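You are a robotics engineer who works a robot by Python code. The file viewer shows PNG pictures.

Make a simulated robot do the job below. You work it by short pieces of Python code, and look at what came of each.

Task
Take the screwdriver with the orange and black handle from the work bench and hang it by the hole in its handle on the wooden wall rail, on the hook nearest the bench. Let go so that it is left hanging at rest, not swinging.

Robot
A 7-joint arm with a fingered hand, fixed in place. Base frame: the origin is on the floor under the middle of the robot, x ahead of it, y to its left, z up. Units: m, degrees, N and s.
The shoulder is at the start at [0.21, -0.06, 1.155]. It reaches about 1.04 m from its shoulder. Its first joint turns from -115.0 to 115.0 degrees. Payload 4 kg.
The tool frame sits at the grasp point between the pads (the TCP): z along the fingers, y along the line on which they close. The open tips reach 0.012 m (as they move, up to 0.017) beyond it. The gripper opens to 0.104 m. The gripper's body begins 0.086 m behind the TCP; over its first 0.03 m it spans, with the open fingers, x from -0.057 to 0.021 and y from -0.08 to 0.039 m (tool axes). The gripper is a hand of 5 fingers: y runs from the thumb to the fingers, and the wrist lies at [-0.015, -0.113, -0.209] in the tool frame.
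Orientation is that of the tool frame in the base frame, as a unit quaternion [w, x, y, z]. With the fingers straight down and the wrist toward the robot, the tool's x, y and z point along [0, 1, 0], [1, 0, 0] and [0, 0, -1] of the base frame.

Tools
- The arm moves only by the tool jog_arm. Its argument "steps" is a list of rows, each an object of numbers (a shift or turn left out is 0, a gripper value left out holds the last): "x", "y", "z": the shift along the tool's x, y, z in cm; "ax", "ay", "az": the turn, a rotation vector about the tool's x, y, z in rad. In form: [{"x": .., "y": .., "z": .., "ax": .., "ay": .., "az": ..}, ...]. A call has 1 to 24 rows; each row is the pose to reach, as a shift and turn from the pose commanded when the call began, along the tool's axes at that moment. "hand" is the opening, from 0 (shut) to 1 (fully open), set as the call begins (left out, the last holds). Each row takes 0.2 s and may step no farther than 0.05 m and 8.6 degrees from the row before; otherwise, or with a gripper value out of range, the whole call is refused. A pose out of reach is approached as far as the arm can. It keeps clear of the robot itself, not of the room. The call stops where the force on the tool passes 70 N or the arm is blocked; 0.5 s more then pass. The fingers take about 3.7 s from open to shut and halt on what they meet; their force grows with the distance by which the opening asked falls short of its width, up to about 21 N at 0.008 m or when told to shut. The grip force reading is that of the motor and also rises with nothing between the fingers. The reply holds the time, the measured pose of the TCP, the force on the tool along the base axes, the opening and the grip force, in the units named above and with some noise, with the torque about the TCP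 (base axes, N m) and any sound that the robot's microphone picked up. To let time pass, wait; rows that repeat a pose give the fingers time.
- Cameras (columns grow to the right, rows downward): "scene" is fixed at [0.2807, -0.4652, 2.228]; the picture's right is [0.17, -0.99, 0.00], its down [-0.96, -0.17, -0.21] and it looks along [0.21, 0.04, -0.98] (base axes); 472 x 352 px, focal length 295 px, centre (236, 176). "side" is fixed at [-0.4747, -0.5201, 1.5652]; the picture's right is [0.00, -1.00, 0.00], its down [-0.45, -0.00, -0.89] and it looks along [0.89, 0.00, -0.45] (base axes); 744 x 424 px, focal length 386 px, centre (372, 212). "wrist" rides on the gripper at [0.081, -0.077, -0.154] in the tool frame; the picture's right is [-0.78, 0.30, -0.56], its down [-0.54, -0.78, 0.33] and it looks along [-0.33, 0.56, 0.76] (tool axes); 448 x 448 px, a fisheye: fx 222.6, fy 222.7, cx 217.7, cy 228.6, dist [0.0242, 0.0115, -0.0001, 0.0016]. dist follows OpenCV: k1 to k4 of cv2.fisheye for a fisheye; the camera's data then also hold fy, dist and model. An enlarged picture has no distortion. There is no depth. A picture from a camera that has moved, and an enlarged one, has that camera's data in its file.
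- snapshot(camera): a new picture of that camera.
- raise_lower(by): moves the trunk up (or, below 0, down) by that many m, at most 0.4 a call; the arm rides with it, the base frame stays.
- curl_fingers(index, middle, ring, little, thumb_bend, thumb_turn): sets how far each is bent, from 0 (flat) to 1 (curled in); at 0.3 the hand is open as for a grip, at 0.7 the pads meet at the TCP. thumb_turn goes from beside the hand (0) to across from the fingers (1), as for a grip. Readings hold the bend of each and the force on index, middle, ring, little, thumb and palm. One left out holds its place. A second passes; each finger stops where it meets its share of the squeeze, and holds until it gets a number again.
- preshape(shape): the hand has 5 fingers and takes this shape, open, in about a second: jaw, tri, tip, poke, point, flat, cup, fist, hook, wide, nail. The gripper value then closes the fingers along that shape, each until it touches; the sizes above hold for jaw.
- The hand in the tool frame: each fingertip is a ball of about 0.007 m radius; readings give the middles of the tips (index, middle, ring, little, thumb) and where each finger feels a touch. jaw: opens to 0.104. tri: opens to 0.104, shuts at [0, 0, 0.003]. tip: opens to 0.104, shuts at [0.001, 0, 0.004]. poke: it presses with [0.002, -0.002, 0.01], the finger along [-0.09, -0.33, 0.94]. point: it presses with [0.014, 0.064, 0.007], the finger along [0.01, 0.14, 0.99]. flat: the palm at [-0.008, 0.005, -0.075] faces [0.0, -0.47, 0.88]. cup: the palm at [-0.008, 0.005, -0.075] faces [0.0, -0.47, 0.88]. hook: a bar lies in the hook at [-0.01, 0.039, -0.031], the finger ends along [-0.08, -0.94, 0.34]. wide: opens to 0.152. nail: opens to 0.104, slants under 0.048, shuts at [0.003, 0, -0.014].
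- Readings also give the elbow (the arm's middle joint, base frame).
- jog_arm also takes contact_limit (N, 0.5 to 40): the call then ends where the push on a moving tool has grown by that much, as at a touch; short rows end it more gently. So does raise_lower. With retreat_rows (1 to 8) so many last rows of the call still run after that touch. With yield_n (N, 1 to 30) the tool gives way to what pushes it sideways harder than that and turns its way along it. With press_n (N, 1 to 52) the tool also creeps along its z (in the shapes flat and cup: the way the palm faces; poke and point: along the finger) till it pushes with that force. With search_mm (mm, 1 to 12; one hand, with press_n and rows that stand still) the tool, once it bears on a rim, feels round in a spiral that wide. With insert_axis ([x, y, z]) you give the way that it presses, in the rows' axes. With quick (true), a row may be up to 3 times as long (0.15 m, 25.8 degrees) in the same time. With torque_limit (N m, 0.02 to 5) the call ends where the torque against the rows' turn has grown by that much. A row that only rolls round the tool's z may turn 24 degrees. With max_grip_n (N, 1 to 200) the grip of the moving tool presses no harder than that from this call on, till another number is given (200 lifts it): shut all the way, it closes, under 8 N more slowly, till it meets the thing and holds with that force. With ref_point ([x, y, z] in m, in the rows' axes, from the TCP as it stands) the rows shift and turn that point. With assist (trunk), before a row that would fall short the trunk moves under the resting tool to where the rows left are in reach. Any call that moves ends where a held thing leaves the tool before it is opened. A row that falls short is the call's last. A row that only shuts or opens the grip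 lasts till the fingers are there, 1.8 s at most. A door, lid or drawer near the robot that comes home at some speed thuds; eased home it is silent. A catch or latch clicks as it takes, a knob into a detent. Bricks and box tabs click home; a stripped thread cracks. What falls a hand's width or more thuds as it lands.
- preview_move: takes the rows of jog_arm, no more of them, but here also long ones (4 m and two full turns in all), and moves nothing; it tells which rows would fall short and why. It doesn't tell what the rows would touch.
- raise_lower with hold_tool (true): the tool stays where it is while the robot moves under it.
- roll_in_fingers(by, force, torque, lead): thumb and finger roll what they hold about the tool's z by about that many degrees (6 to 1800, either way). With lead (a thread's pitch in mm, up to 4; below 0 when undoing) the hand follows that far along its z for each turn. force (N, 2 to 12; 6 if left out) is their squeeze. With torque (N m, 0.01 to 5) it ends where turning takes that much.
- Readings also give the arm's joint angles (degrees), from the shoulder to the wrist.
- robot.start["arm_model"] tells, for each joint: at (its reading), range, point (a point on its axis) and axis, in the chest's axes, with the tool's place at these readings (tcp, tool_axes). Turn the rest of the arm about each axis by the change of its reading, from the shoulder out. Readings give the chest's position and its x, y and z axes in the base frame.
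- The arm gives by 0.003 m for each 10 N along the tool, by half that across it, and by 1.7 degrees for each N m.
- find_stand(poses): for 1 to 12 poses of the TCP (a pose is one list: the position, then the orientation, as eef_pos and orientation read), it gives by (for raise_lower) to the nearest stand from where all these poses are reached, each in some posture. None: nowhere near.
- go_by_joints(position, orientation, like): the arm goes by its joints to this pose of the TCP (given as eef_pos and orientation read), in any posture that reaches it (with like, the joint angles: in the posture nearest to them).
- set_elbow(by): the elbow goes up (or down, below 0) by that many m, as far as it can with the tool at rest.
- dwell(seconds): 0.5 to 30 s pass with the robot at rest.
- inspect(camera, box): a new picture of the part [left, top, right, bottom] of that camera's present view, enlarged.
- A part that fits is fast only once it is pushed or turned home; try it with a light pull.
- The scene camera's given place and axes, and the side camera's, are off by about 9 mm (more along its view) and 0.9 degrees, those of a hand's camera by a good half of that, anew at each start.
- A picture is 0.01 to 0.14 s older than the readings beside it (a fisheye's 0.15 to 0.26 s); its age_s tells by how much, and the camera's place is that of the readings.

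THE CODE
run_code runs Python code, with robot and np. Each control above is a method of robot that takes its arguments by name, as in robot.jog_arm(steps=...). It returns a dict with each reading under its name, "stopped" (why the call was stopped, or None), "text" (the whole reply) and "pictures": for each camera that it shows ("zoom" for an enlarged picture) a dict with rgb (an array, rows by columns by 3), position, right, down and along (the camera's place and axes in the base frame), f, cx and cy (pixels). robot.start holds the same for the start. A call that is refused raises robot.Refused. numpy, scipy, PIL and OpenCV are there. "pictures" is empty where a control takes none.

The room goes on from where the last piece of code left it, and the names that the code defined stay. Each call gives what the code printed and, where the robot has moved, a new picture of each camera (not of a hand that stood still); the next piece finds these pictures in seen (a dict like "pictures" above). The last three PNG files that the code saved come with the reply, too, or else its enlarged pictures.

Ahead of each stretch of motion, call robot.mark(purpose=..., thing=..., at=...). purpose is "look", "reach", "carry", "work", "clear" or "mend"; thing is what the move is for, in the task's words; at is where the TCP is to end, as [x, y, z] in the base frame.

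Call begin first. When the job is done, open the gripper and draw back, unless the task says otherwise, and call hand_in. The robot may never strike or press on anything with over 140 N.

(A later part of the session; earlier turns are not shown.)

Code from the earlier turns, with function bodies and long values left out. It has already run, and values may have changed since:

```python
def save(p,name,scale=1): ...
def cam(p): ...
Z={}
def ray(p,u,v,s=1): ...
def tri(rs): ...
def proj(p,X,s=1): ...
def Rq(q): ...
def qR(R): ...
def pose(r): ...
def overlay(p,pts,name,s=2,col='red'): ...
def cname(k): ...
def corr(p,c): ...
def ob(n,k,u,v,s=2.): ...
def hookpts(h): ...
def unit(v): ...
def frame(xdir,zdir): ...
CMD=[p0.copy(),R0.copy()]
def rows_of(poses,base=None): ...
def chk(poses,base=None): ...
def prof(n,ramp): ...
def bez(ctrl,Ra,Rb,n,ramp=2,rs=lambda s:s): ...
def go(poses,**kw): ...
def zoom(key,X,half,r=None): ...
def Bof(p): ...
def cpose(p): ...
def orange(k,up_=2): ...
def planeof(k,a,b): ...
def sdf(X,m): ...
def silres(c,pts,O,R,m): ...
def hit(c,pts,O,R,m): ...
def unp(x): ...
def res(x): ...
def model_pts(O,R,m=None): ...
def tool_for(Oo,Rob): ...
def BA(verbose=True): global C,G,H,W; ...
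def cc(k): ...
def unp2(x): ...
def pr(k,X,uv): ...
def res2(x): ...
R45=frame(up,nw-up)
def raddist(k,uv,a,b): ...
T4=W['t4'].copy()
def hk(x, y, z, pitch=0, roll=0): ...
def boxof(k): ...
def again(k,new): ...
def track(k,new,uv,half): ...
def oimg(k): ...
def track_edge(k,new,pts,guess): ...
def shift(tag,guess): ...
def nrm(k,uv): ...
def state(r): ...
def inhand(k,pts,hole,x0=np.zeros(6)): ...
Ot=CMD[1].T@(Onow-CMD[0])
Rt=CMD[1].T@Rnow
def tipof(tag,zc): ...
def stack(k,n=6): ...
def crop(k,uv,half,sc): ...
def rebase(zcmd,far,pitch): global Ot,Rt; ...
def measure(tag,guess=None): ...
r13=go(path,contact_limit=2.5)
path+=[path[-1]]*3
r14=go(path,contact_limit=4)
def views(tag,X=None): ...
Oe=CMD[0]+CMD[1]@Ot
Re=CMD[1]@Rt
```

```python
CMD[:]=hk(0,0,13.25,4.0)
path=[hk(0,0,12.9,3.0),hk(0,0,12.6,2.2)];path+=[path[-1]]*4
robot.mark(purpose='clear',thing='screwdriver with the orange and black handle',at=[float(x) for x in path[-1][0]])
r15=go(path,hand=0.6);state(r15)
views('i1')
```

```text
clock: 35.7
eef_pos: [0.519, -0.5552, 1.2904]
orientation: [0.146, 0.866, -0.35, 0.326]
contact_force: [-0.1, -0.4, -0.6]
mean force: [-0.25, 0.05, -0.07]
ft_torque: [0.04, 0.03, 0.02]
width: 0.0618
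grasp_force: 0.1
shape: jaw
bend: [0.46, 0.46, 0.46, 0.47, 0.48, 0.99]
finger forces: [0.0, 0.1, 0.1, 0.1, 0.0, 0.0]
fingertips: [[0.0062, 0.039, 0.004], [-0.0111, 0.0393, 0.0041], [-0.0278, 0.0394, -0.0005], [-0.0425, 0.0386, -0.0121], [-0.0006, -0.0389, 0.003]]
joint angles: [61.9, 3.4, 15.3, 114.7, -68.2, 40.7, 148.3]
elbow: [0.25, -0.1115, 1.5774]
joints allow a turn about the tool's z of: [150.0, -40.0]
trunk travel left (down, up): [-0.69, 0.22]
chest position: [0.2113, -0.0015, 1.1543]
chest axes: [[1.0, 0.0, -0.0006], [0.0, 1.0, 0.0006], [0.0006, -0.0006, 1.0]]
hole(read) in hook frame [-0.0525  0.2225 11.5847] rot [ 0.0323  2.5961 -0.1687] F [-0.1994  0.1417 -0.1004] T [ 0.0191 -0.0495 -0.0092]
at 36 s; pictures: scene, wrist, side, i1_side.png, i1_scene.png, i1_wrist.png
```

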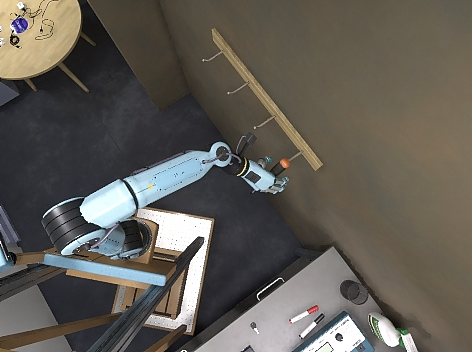

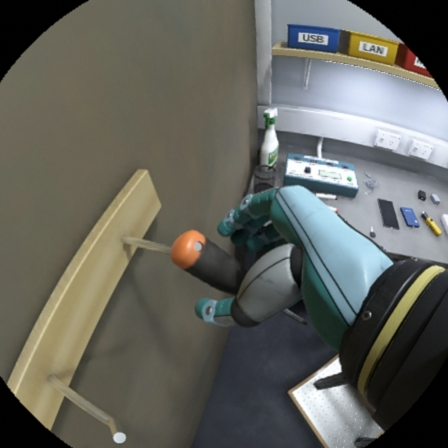

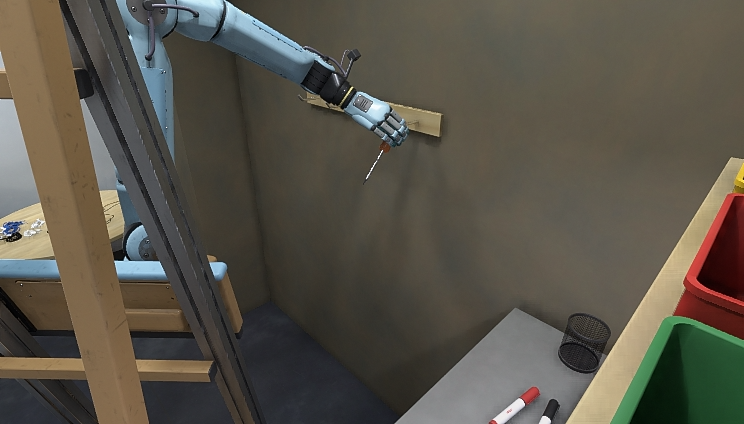

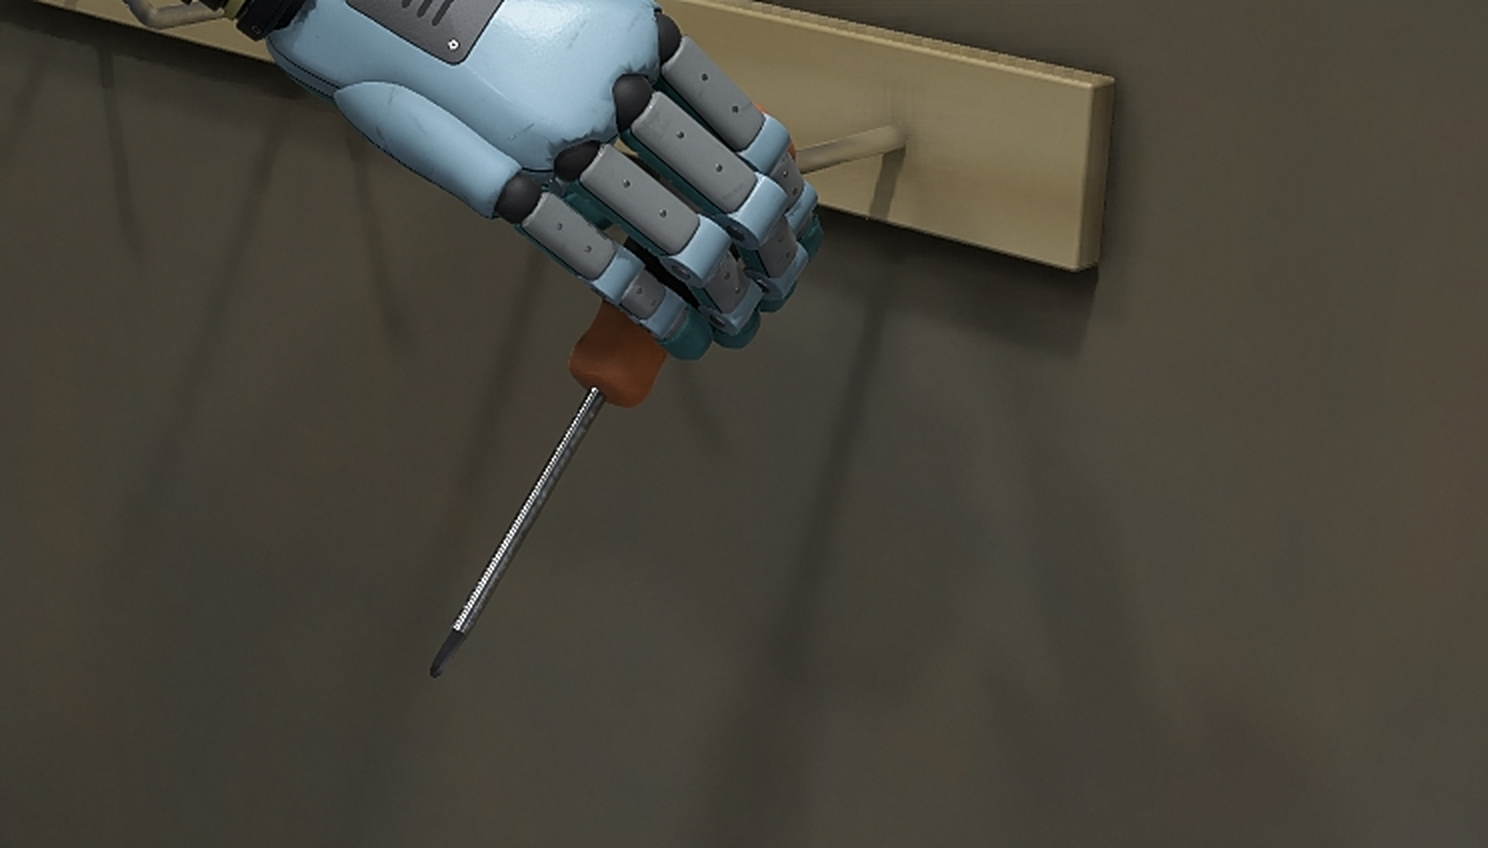

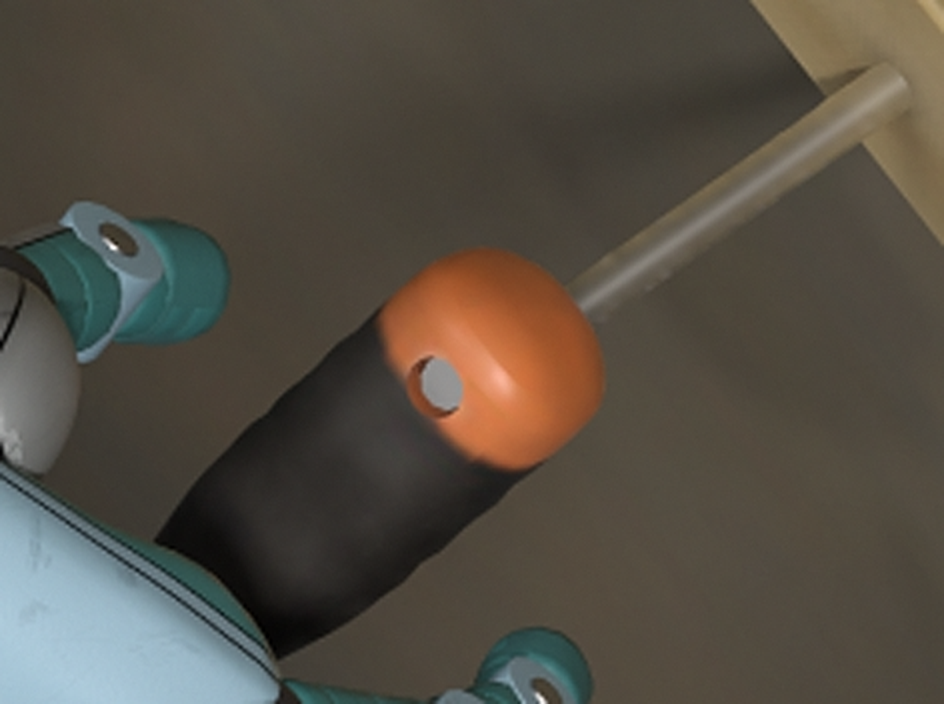

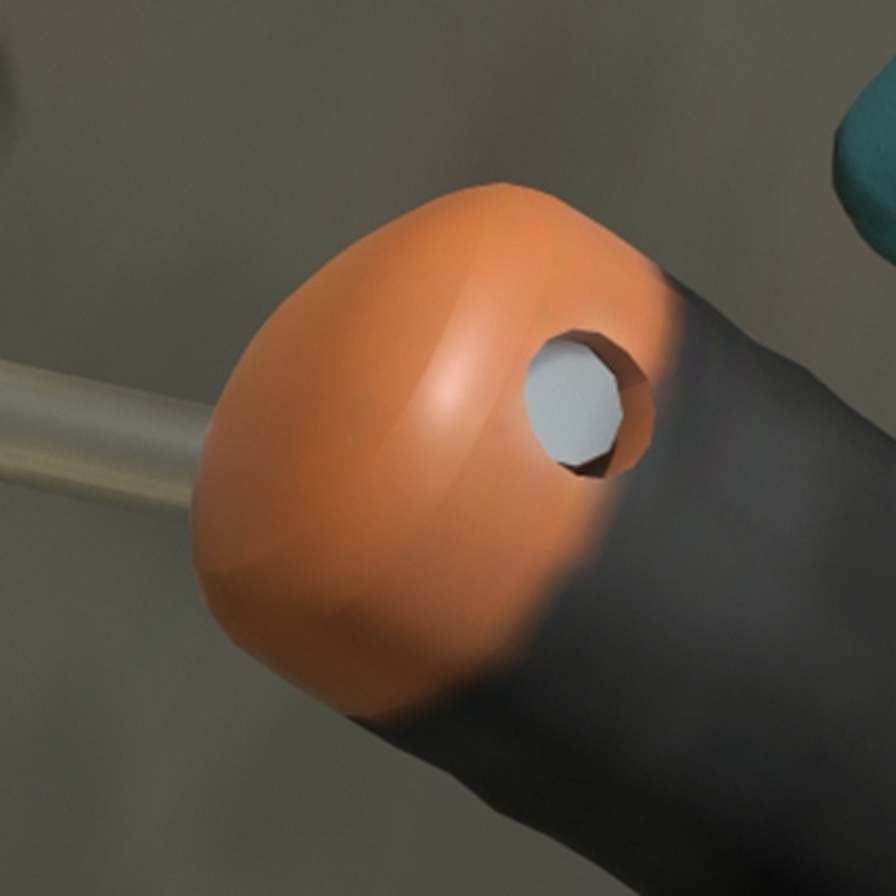

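```python
pe=CMD[0]-CMD[1][:,2]*0.16
path=bez([CMD[0],pe],CMD[1],CMD[1],9,3.5)
pv=robot.preview_move(steps=rows_of(path))['text'];print(pv)
if pv.startswith('every row'):
    robot.mark(purpose='clear',thing='screwdriver with the orange and black handle',at=[float(x) for x in pe])
    r16=go(path,hand=0.8)
    import time
    for i in range(3):
        again('e2_side','z%d_side'%i);print(track('e2_side','z%d_side'%i,(640,630),70));time.sleep(0.45)
    print(track('e2_side','h2t_side',(640,630),70))
    Z['j_side']=robot.inspect(camera='side',box=[350,105,450,205])['pictures']['zoom'];save(Z['j_side'],'j_side.png',2)
    again('b_side','j2_side');zoom('j_wrist',T4+R45@[-.03,0,.012],50)
```

```text
every row is in reach
fingertips at the last pose, as now bent (base frame): [[0.422, -0.509, 1.412], [0.414, -0.5, 1.401], [0.402, -0.49, 1.392], [0.389, -0.477, 1.392], [0.473, -0.45, 1.407]]
clock: 38.1
eef_pos: [0.4439, -0.4767, 1.4094]
orientation: [0.146, 0.866, -0.35, 0.326]
contact_force: [-0.7, -0.2, 0.0]
ft_torque: [0.03, -0.02, -0.01]
width: 0.0825
grasp_force: 0.1
shape: jaw
bend: [0.38, 0.38, 0.38, 0.38, 0.39, 0.98]
finger forces: [0.1, 0.0, 0.0, 0.0, 0.1, 0.0]
fingertips: [[0.006, 0.0479, 0.0035], [-0.012, 0.0484, 0.0039], [-0.0278, 0.0489, -0.0002], [-0.043, 0.0498, -0.0154], [0.0003, -0.0501, 0.0027]]
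joint angles: [60.2, -15.3, 9.7, 114.3, -46.6, 46.6, 121.5]
elbow: [0.1818, 0.0083, 1.5718]
joints allow a turn about the tool's z of: [100.0, -10.0]
trunk travel left (down, up): [-0.69, 0.22]
chest position: [0.2112, -0.0013, 1.1543]
chest axes: [[1.0, 0.0, -0.0005], [0.0, 1.0, 0.0004], [0.0005, -0.0004, 1.0]]
(array([661, 664]), 0.9351862072944641)
(array([661, 664]), 0.9351811408996582)
(array([661, 664]), 0.9351500868797302)
(array([661, 665]), 0.9530078768730164)
at 38 s; pictures: scene, wrist, side, j_side.png, j2_side.png, j_wrist.png
```

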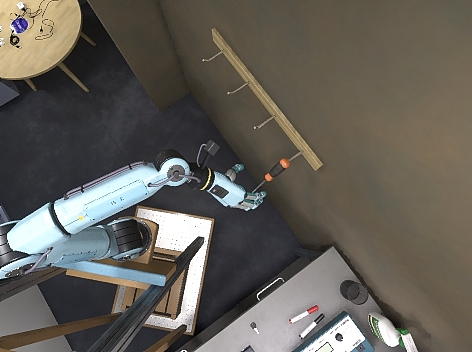

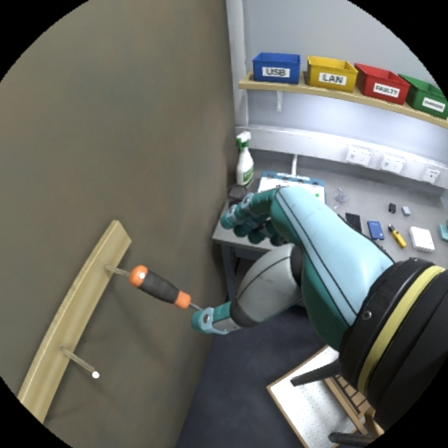

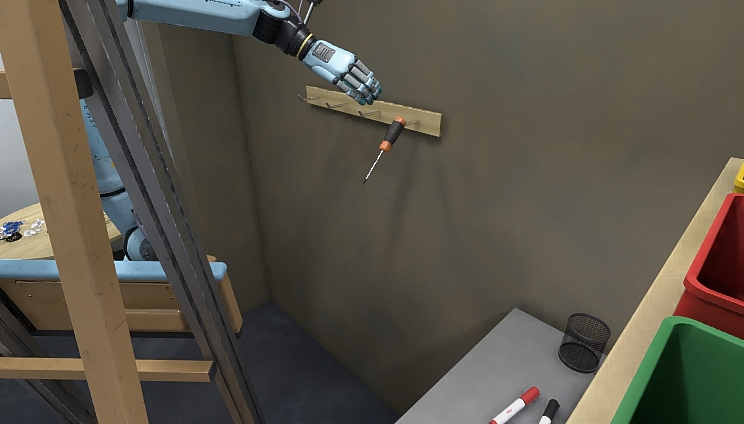

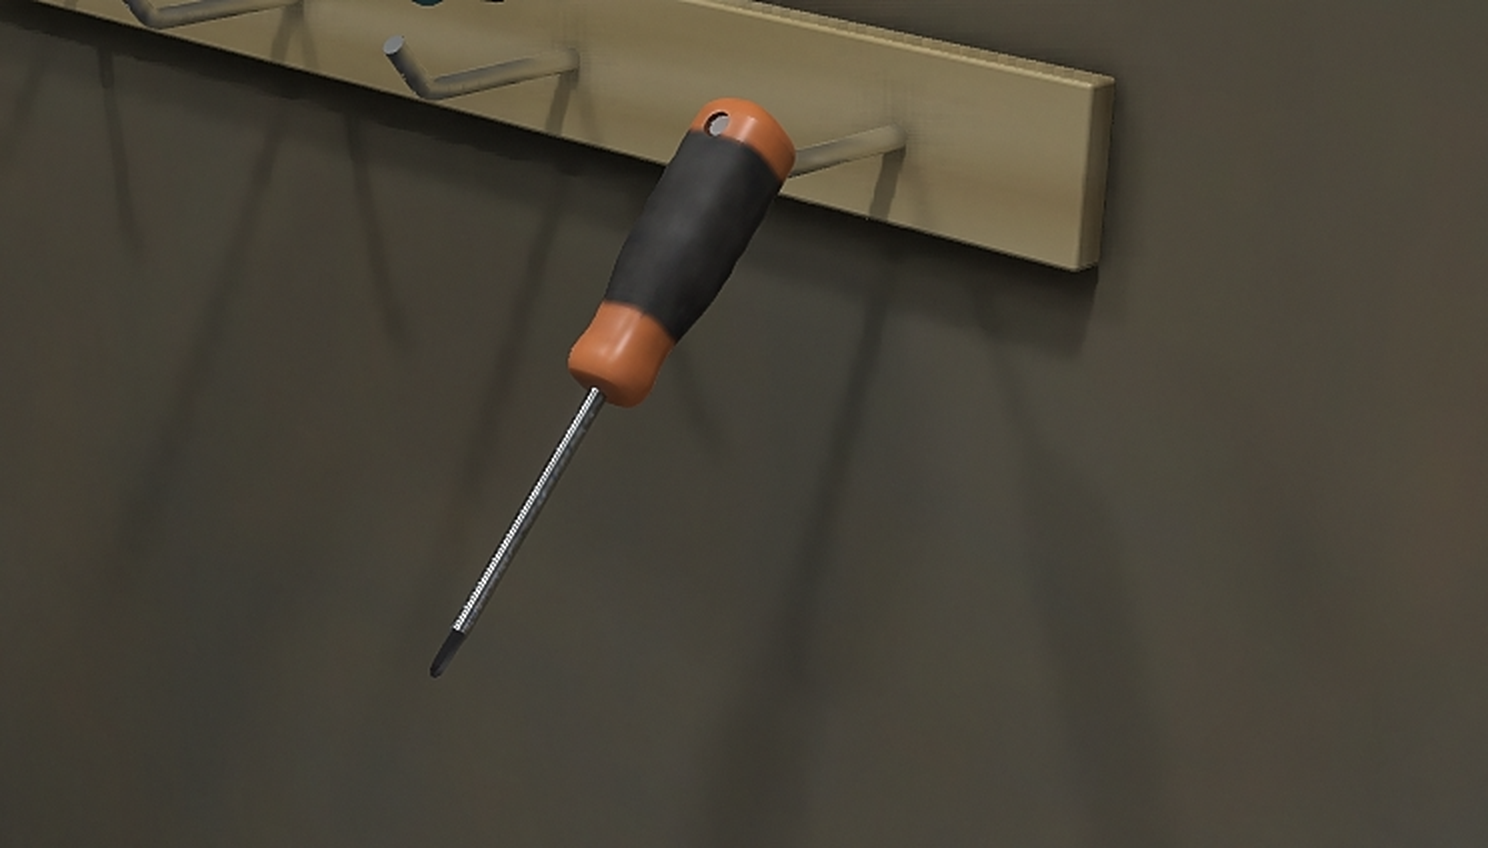

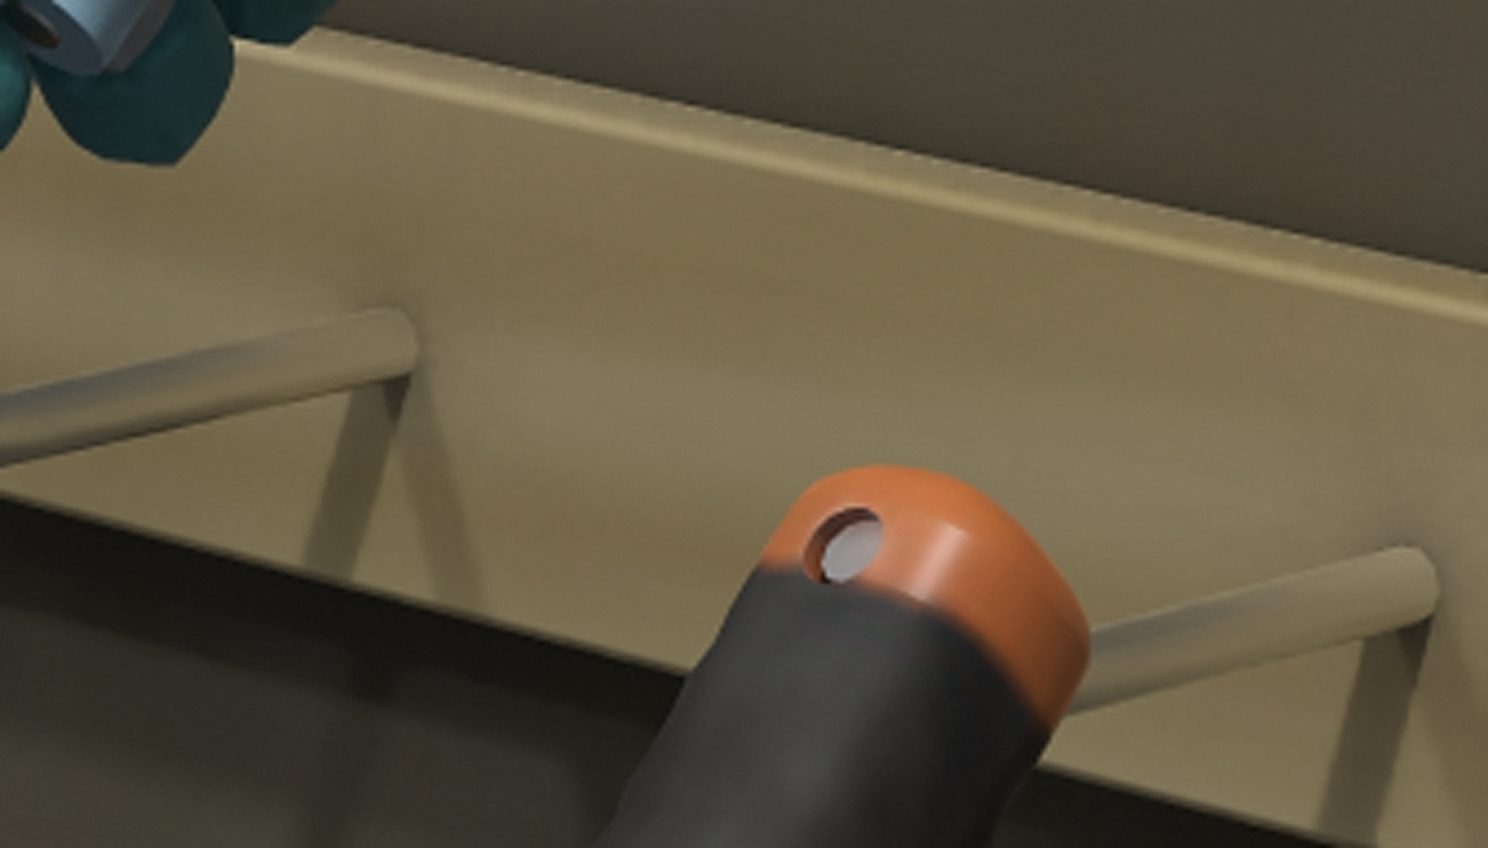

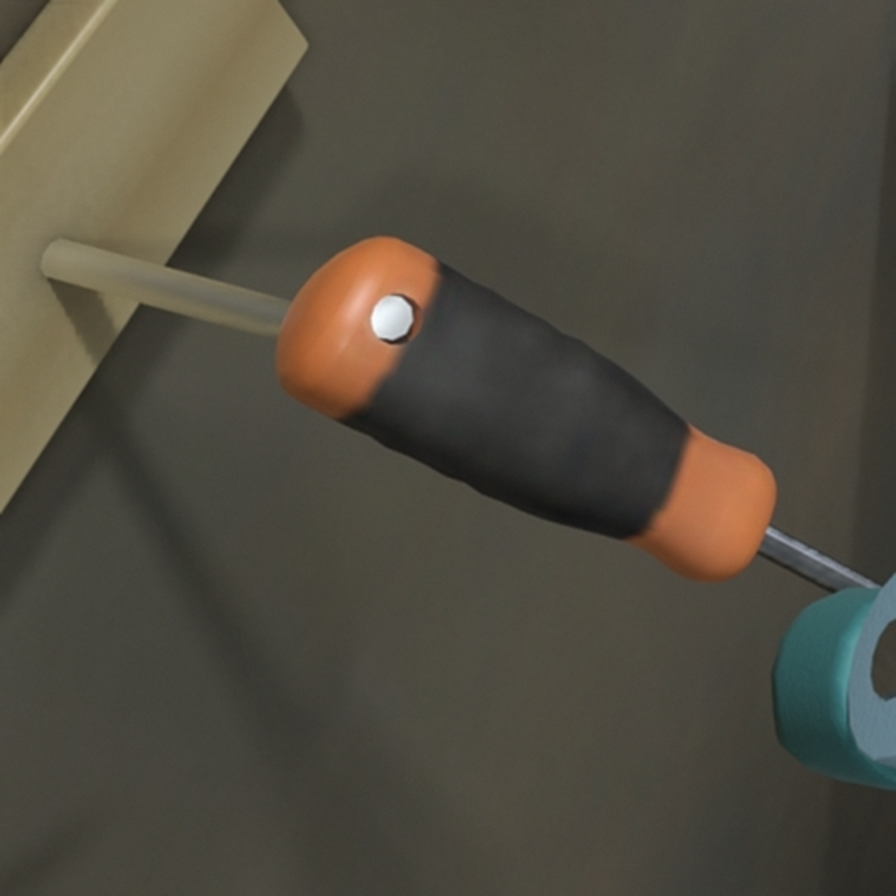

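```python
save(robot.inspect(camera='wrist',box=[340,190,440,270])['pictures']['zoom'],'k_wrist.png',2)
save(robot.inspect(camera='scene',box=[180,220,420,352])['pictures']['zoom'],'k_scene.png',2)
```

```text
at 38 s; pictures: k_wrist.png, k_scene.png
```

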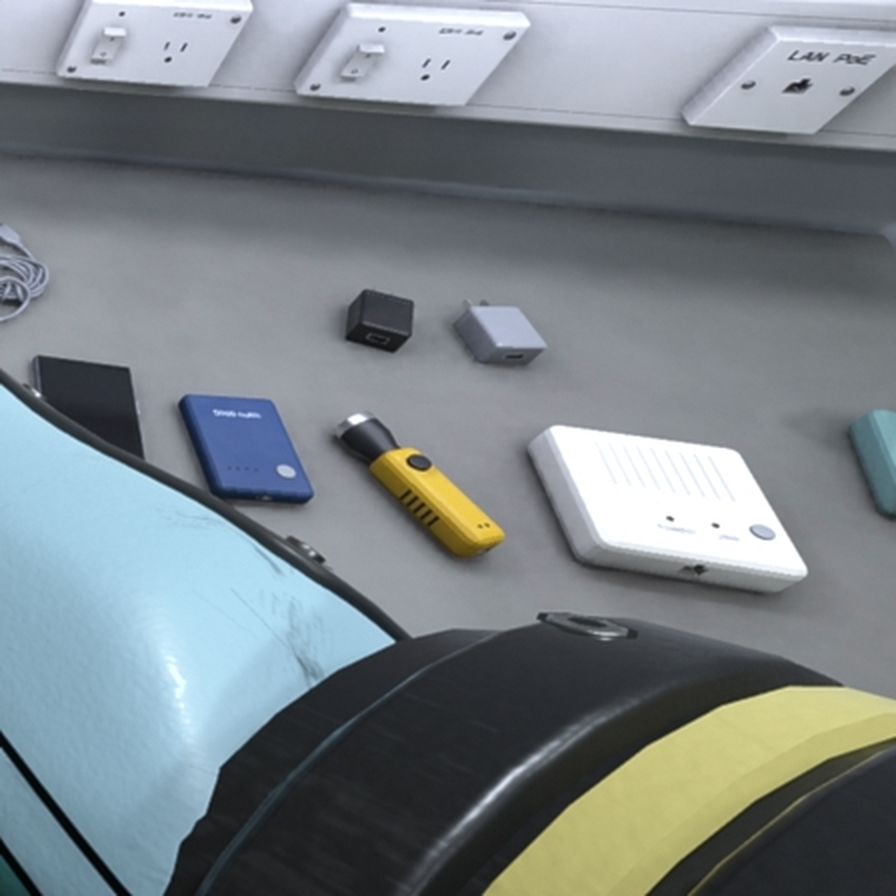

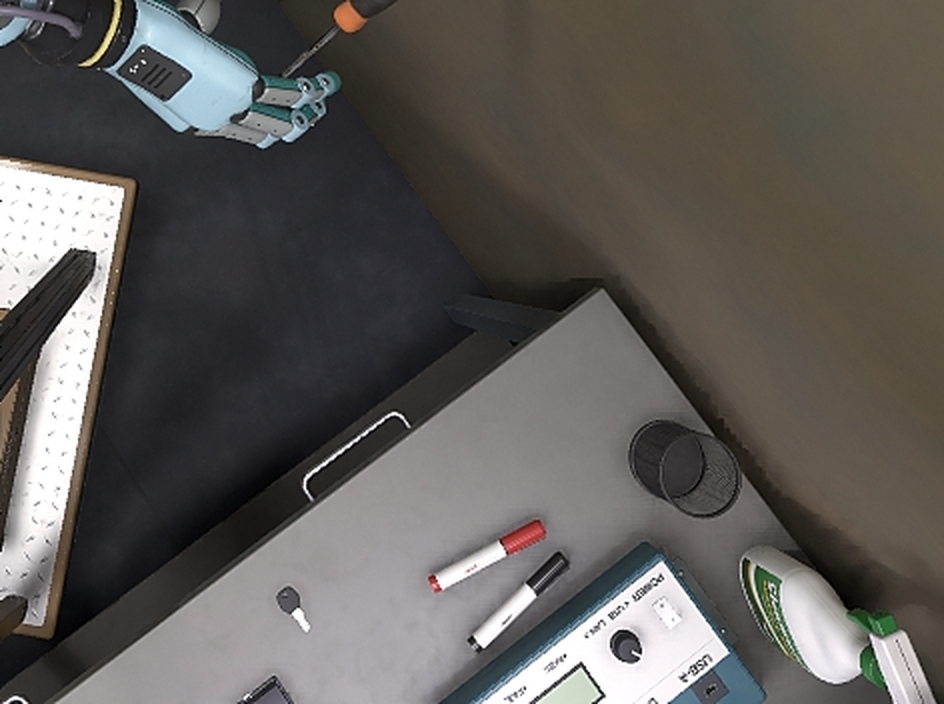

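Request:
hand_in()

```text
Handed in.
```

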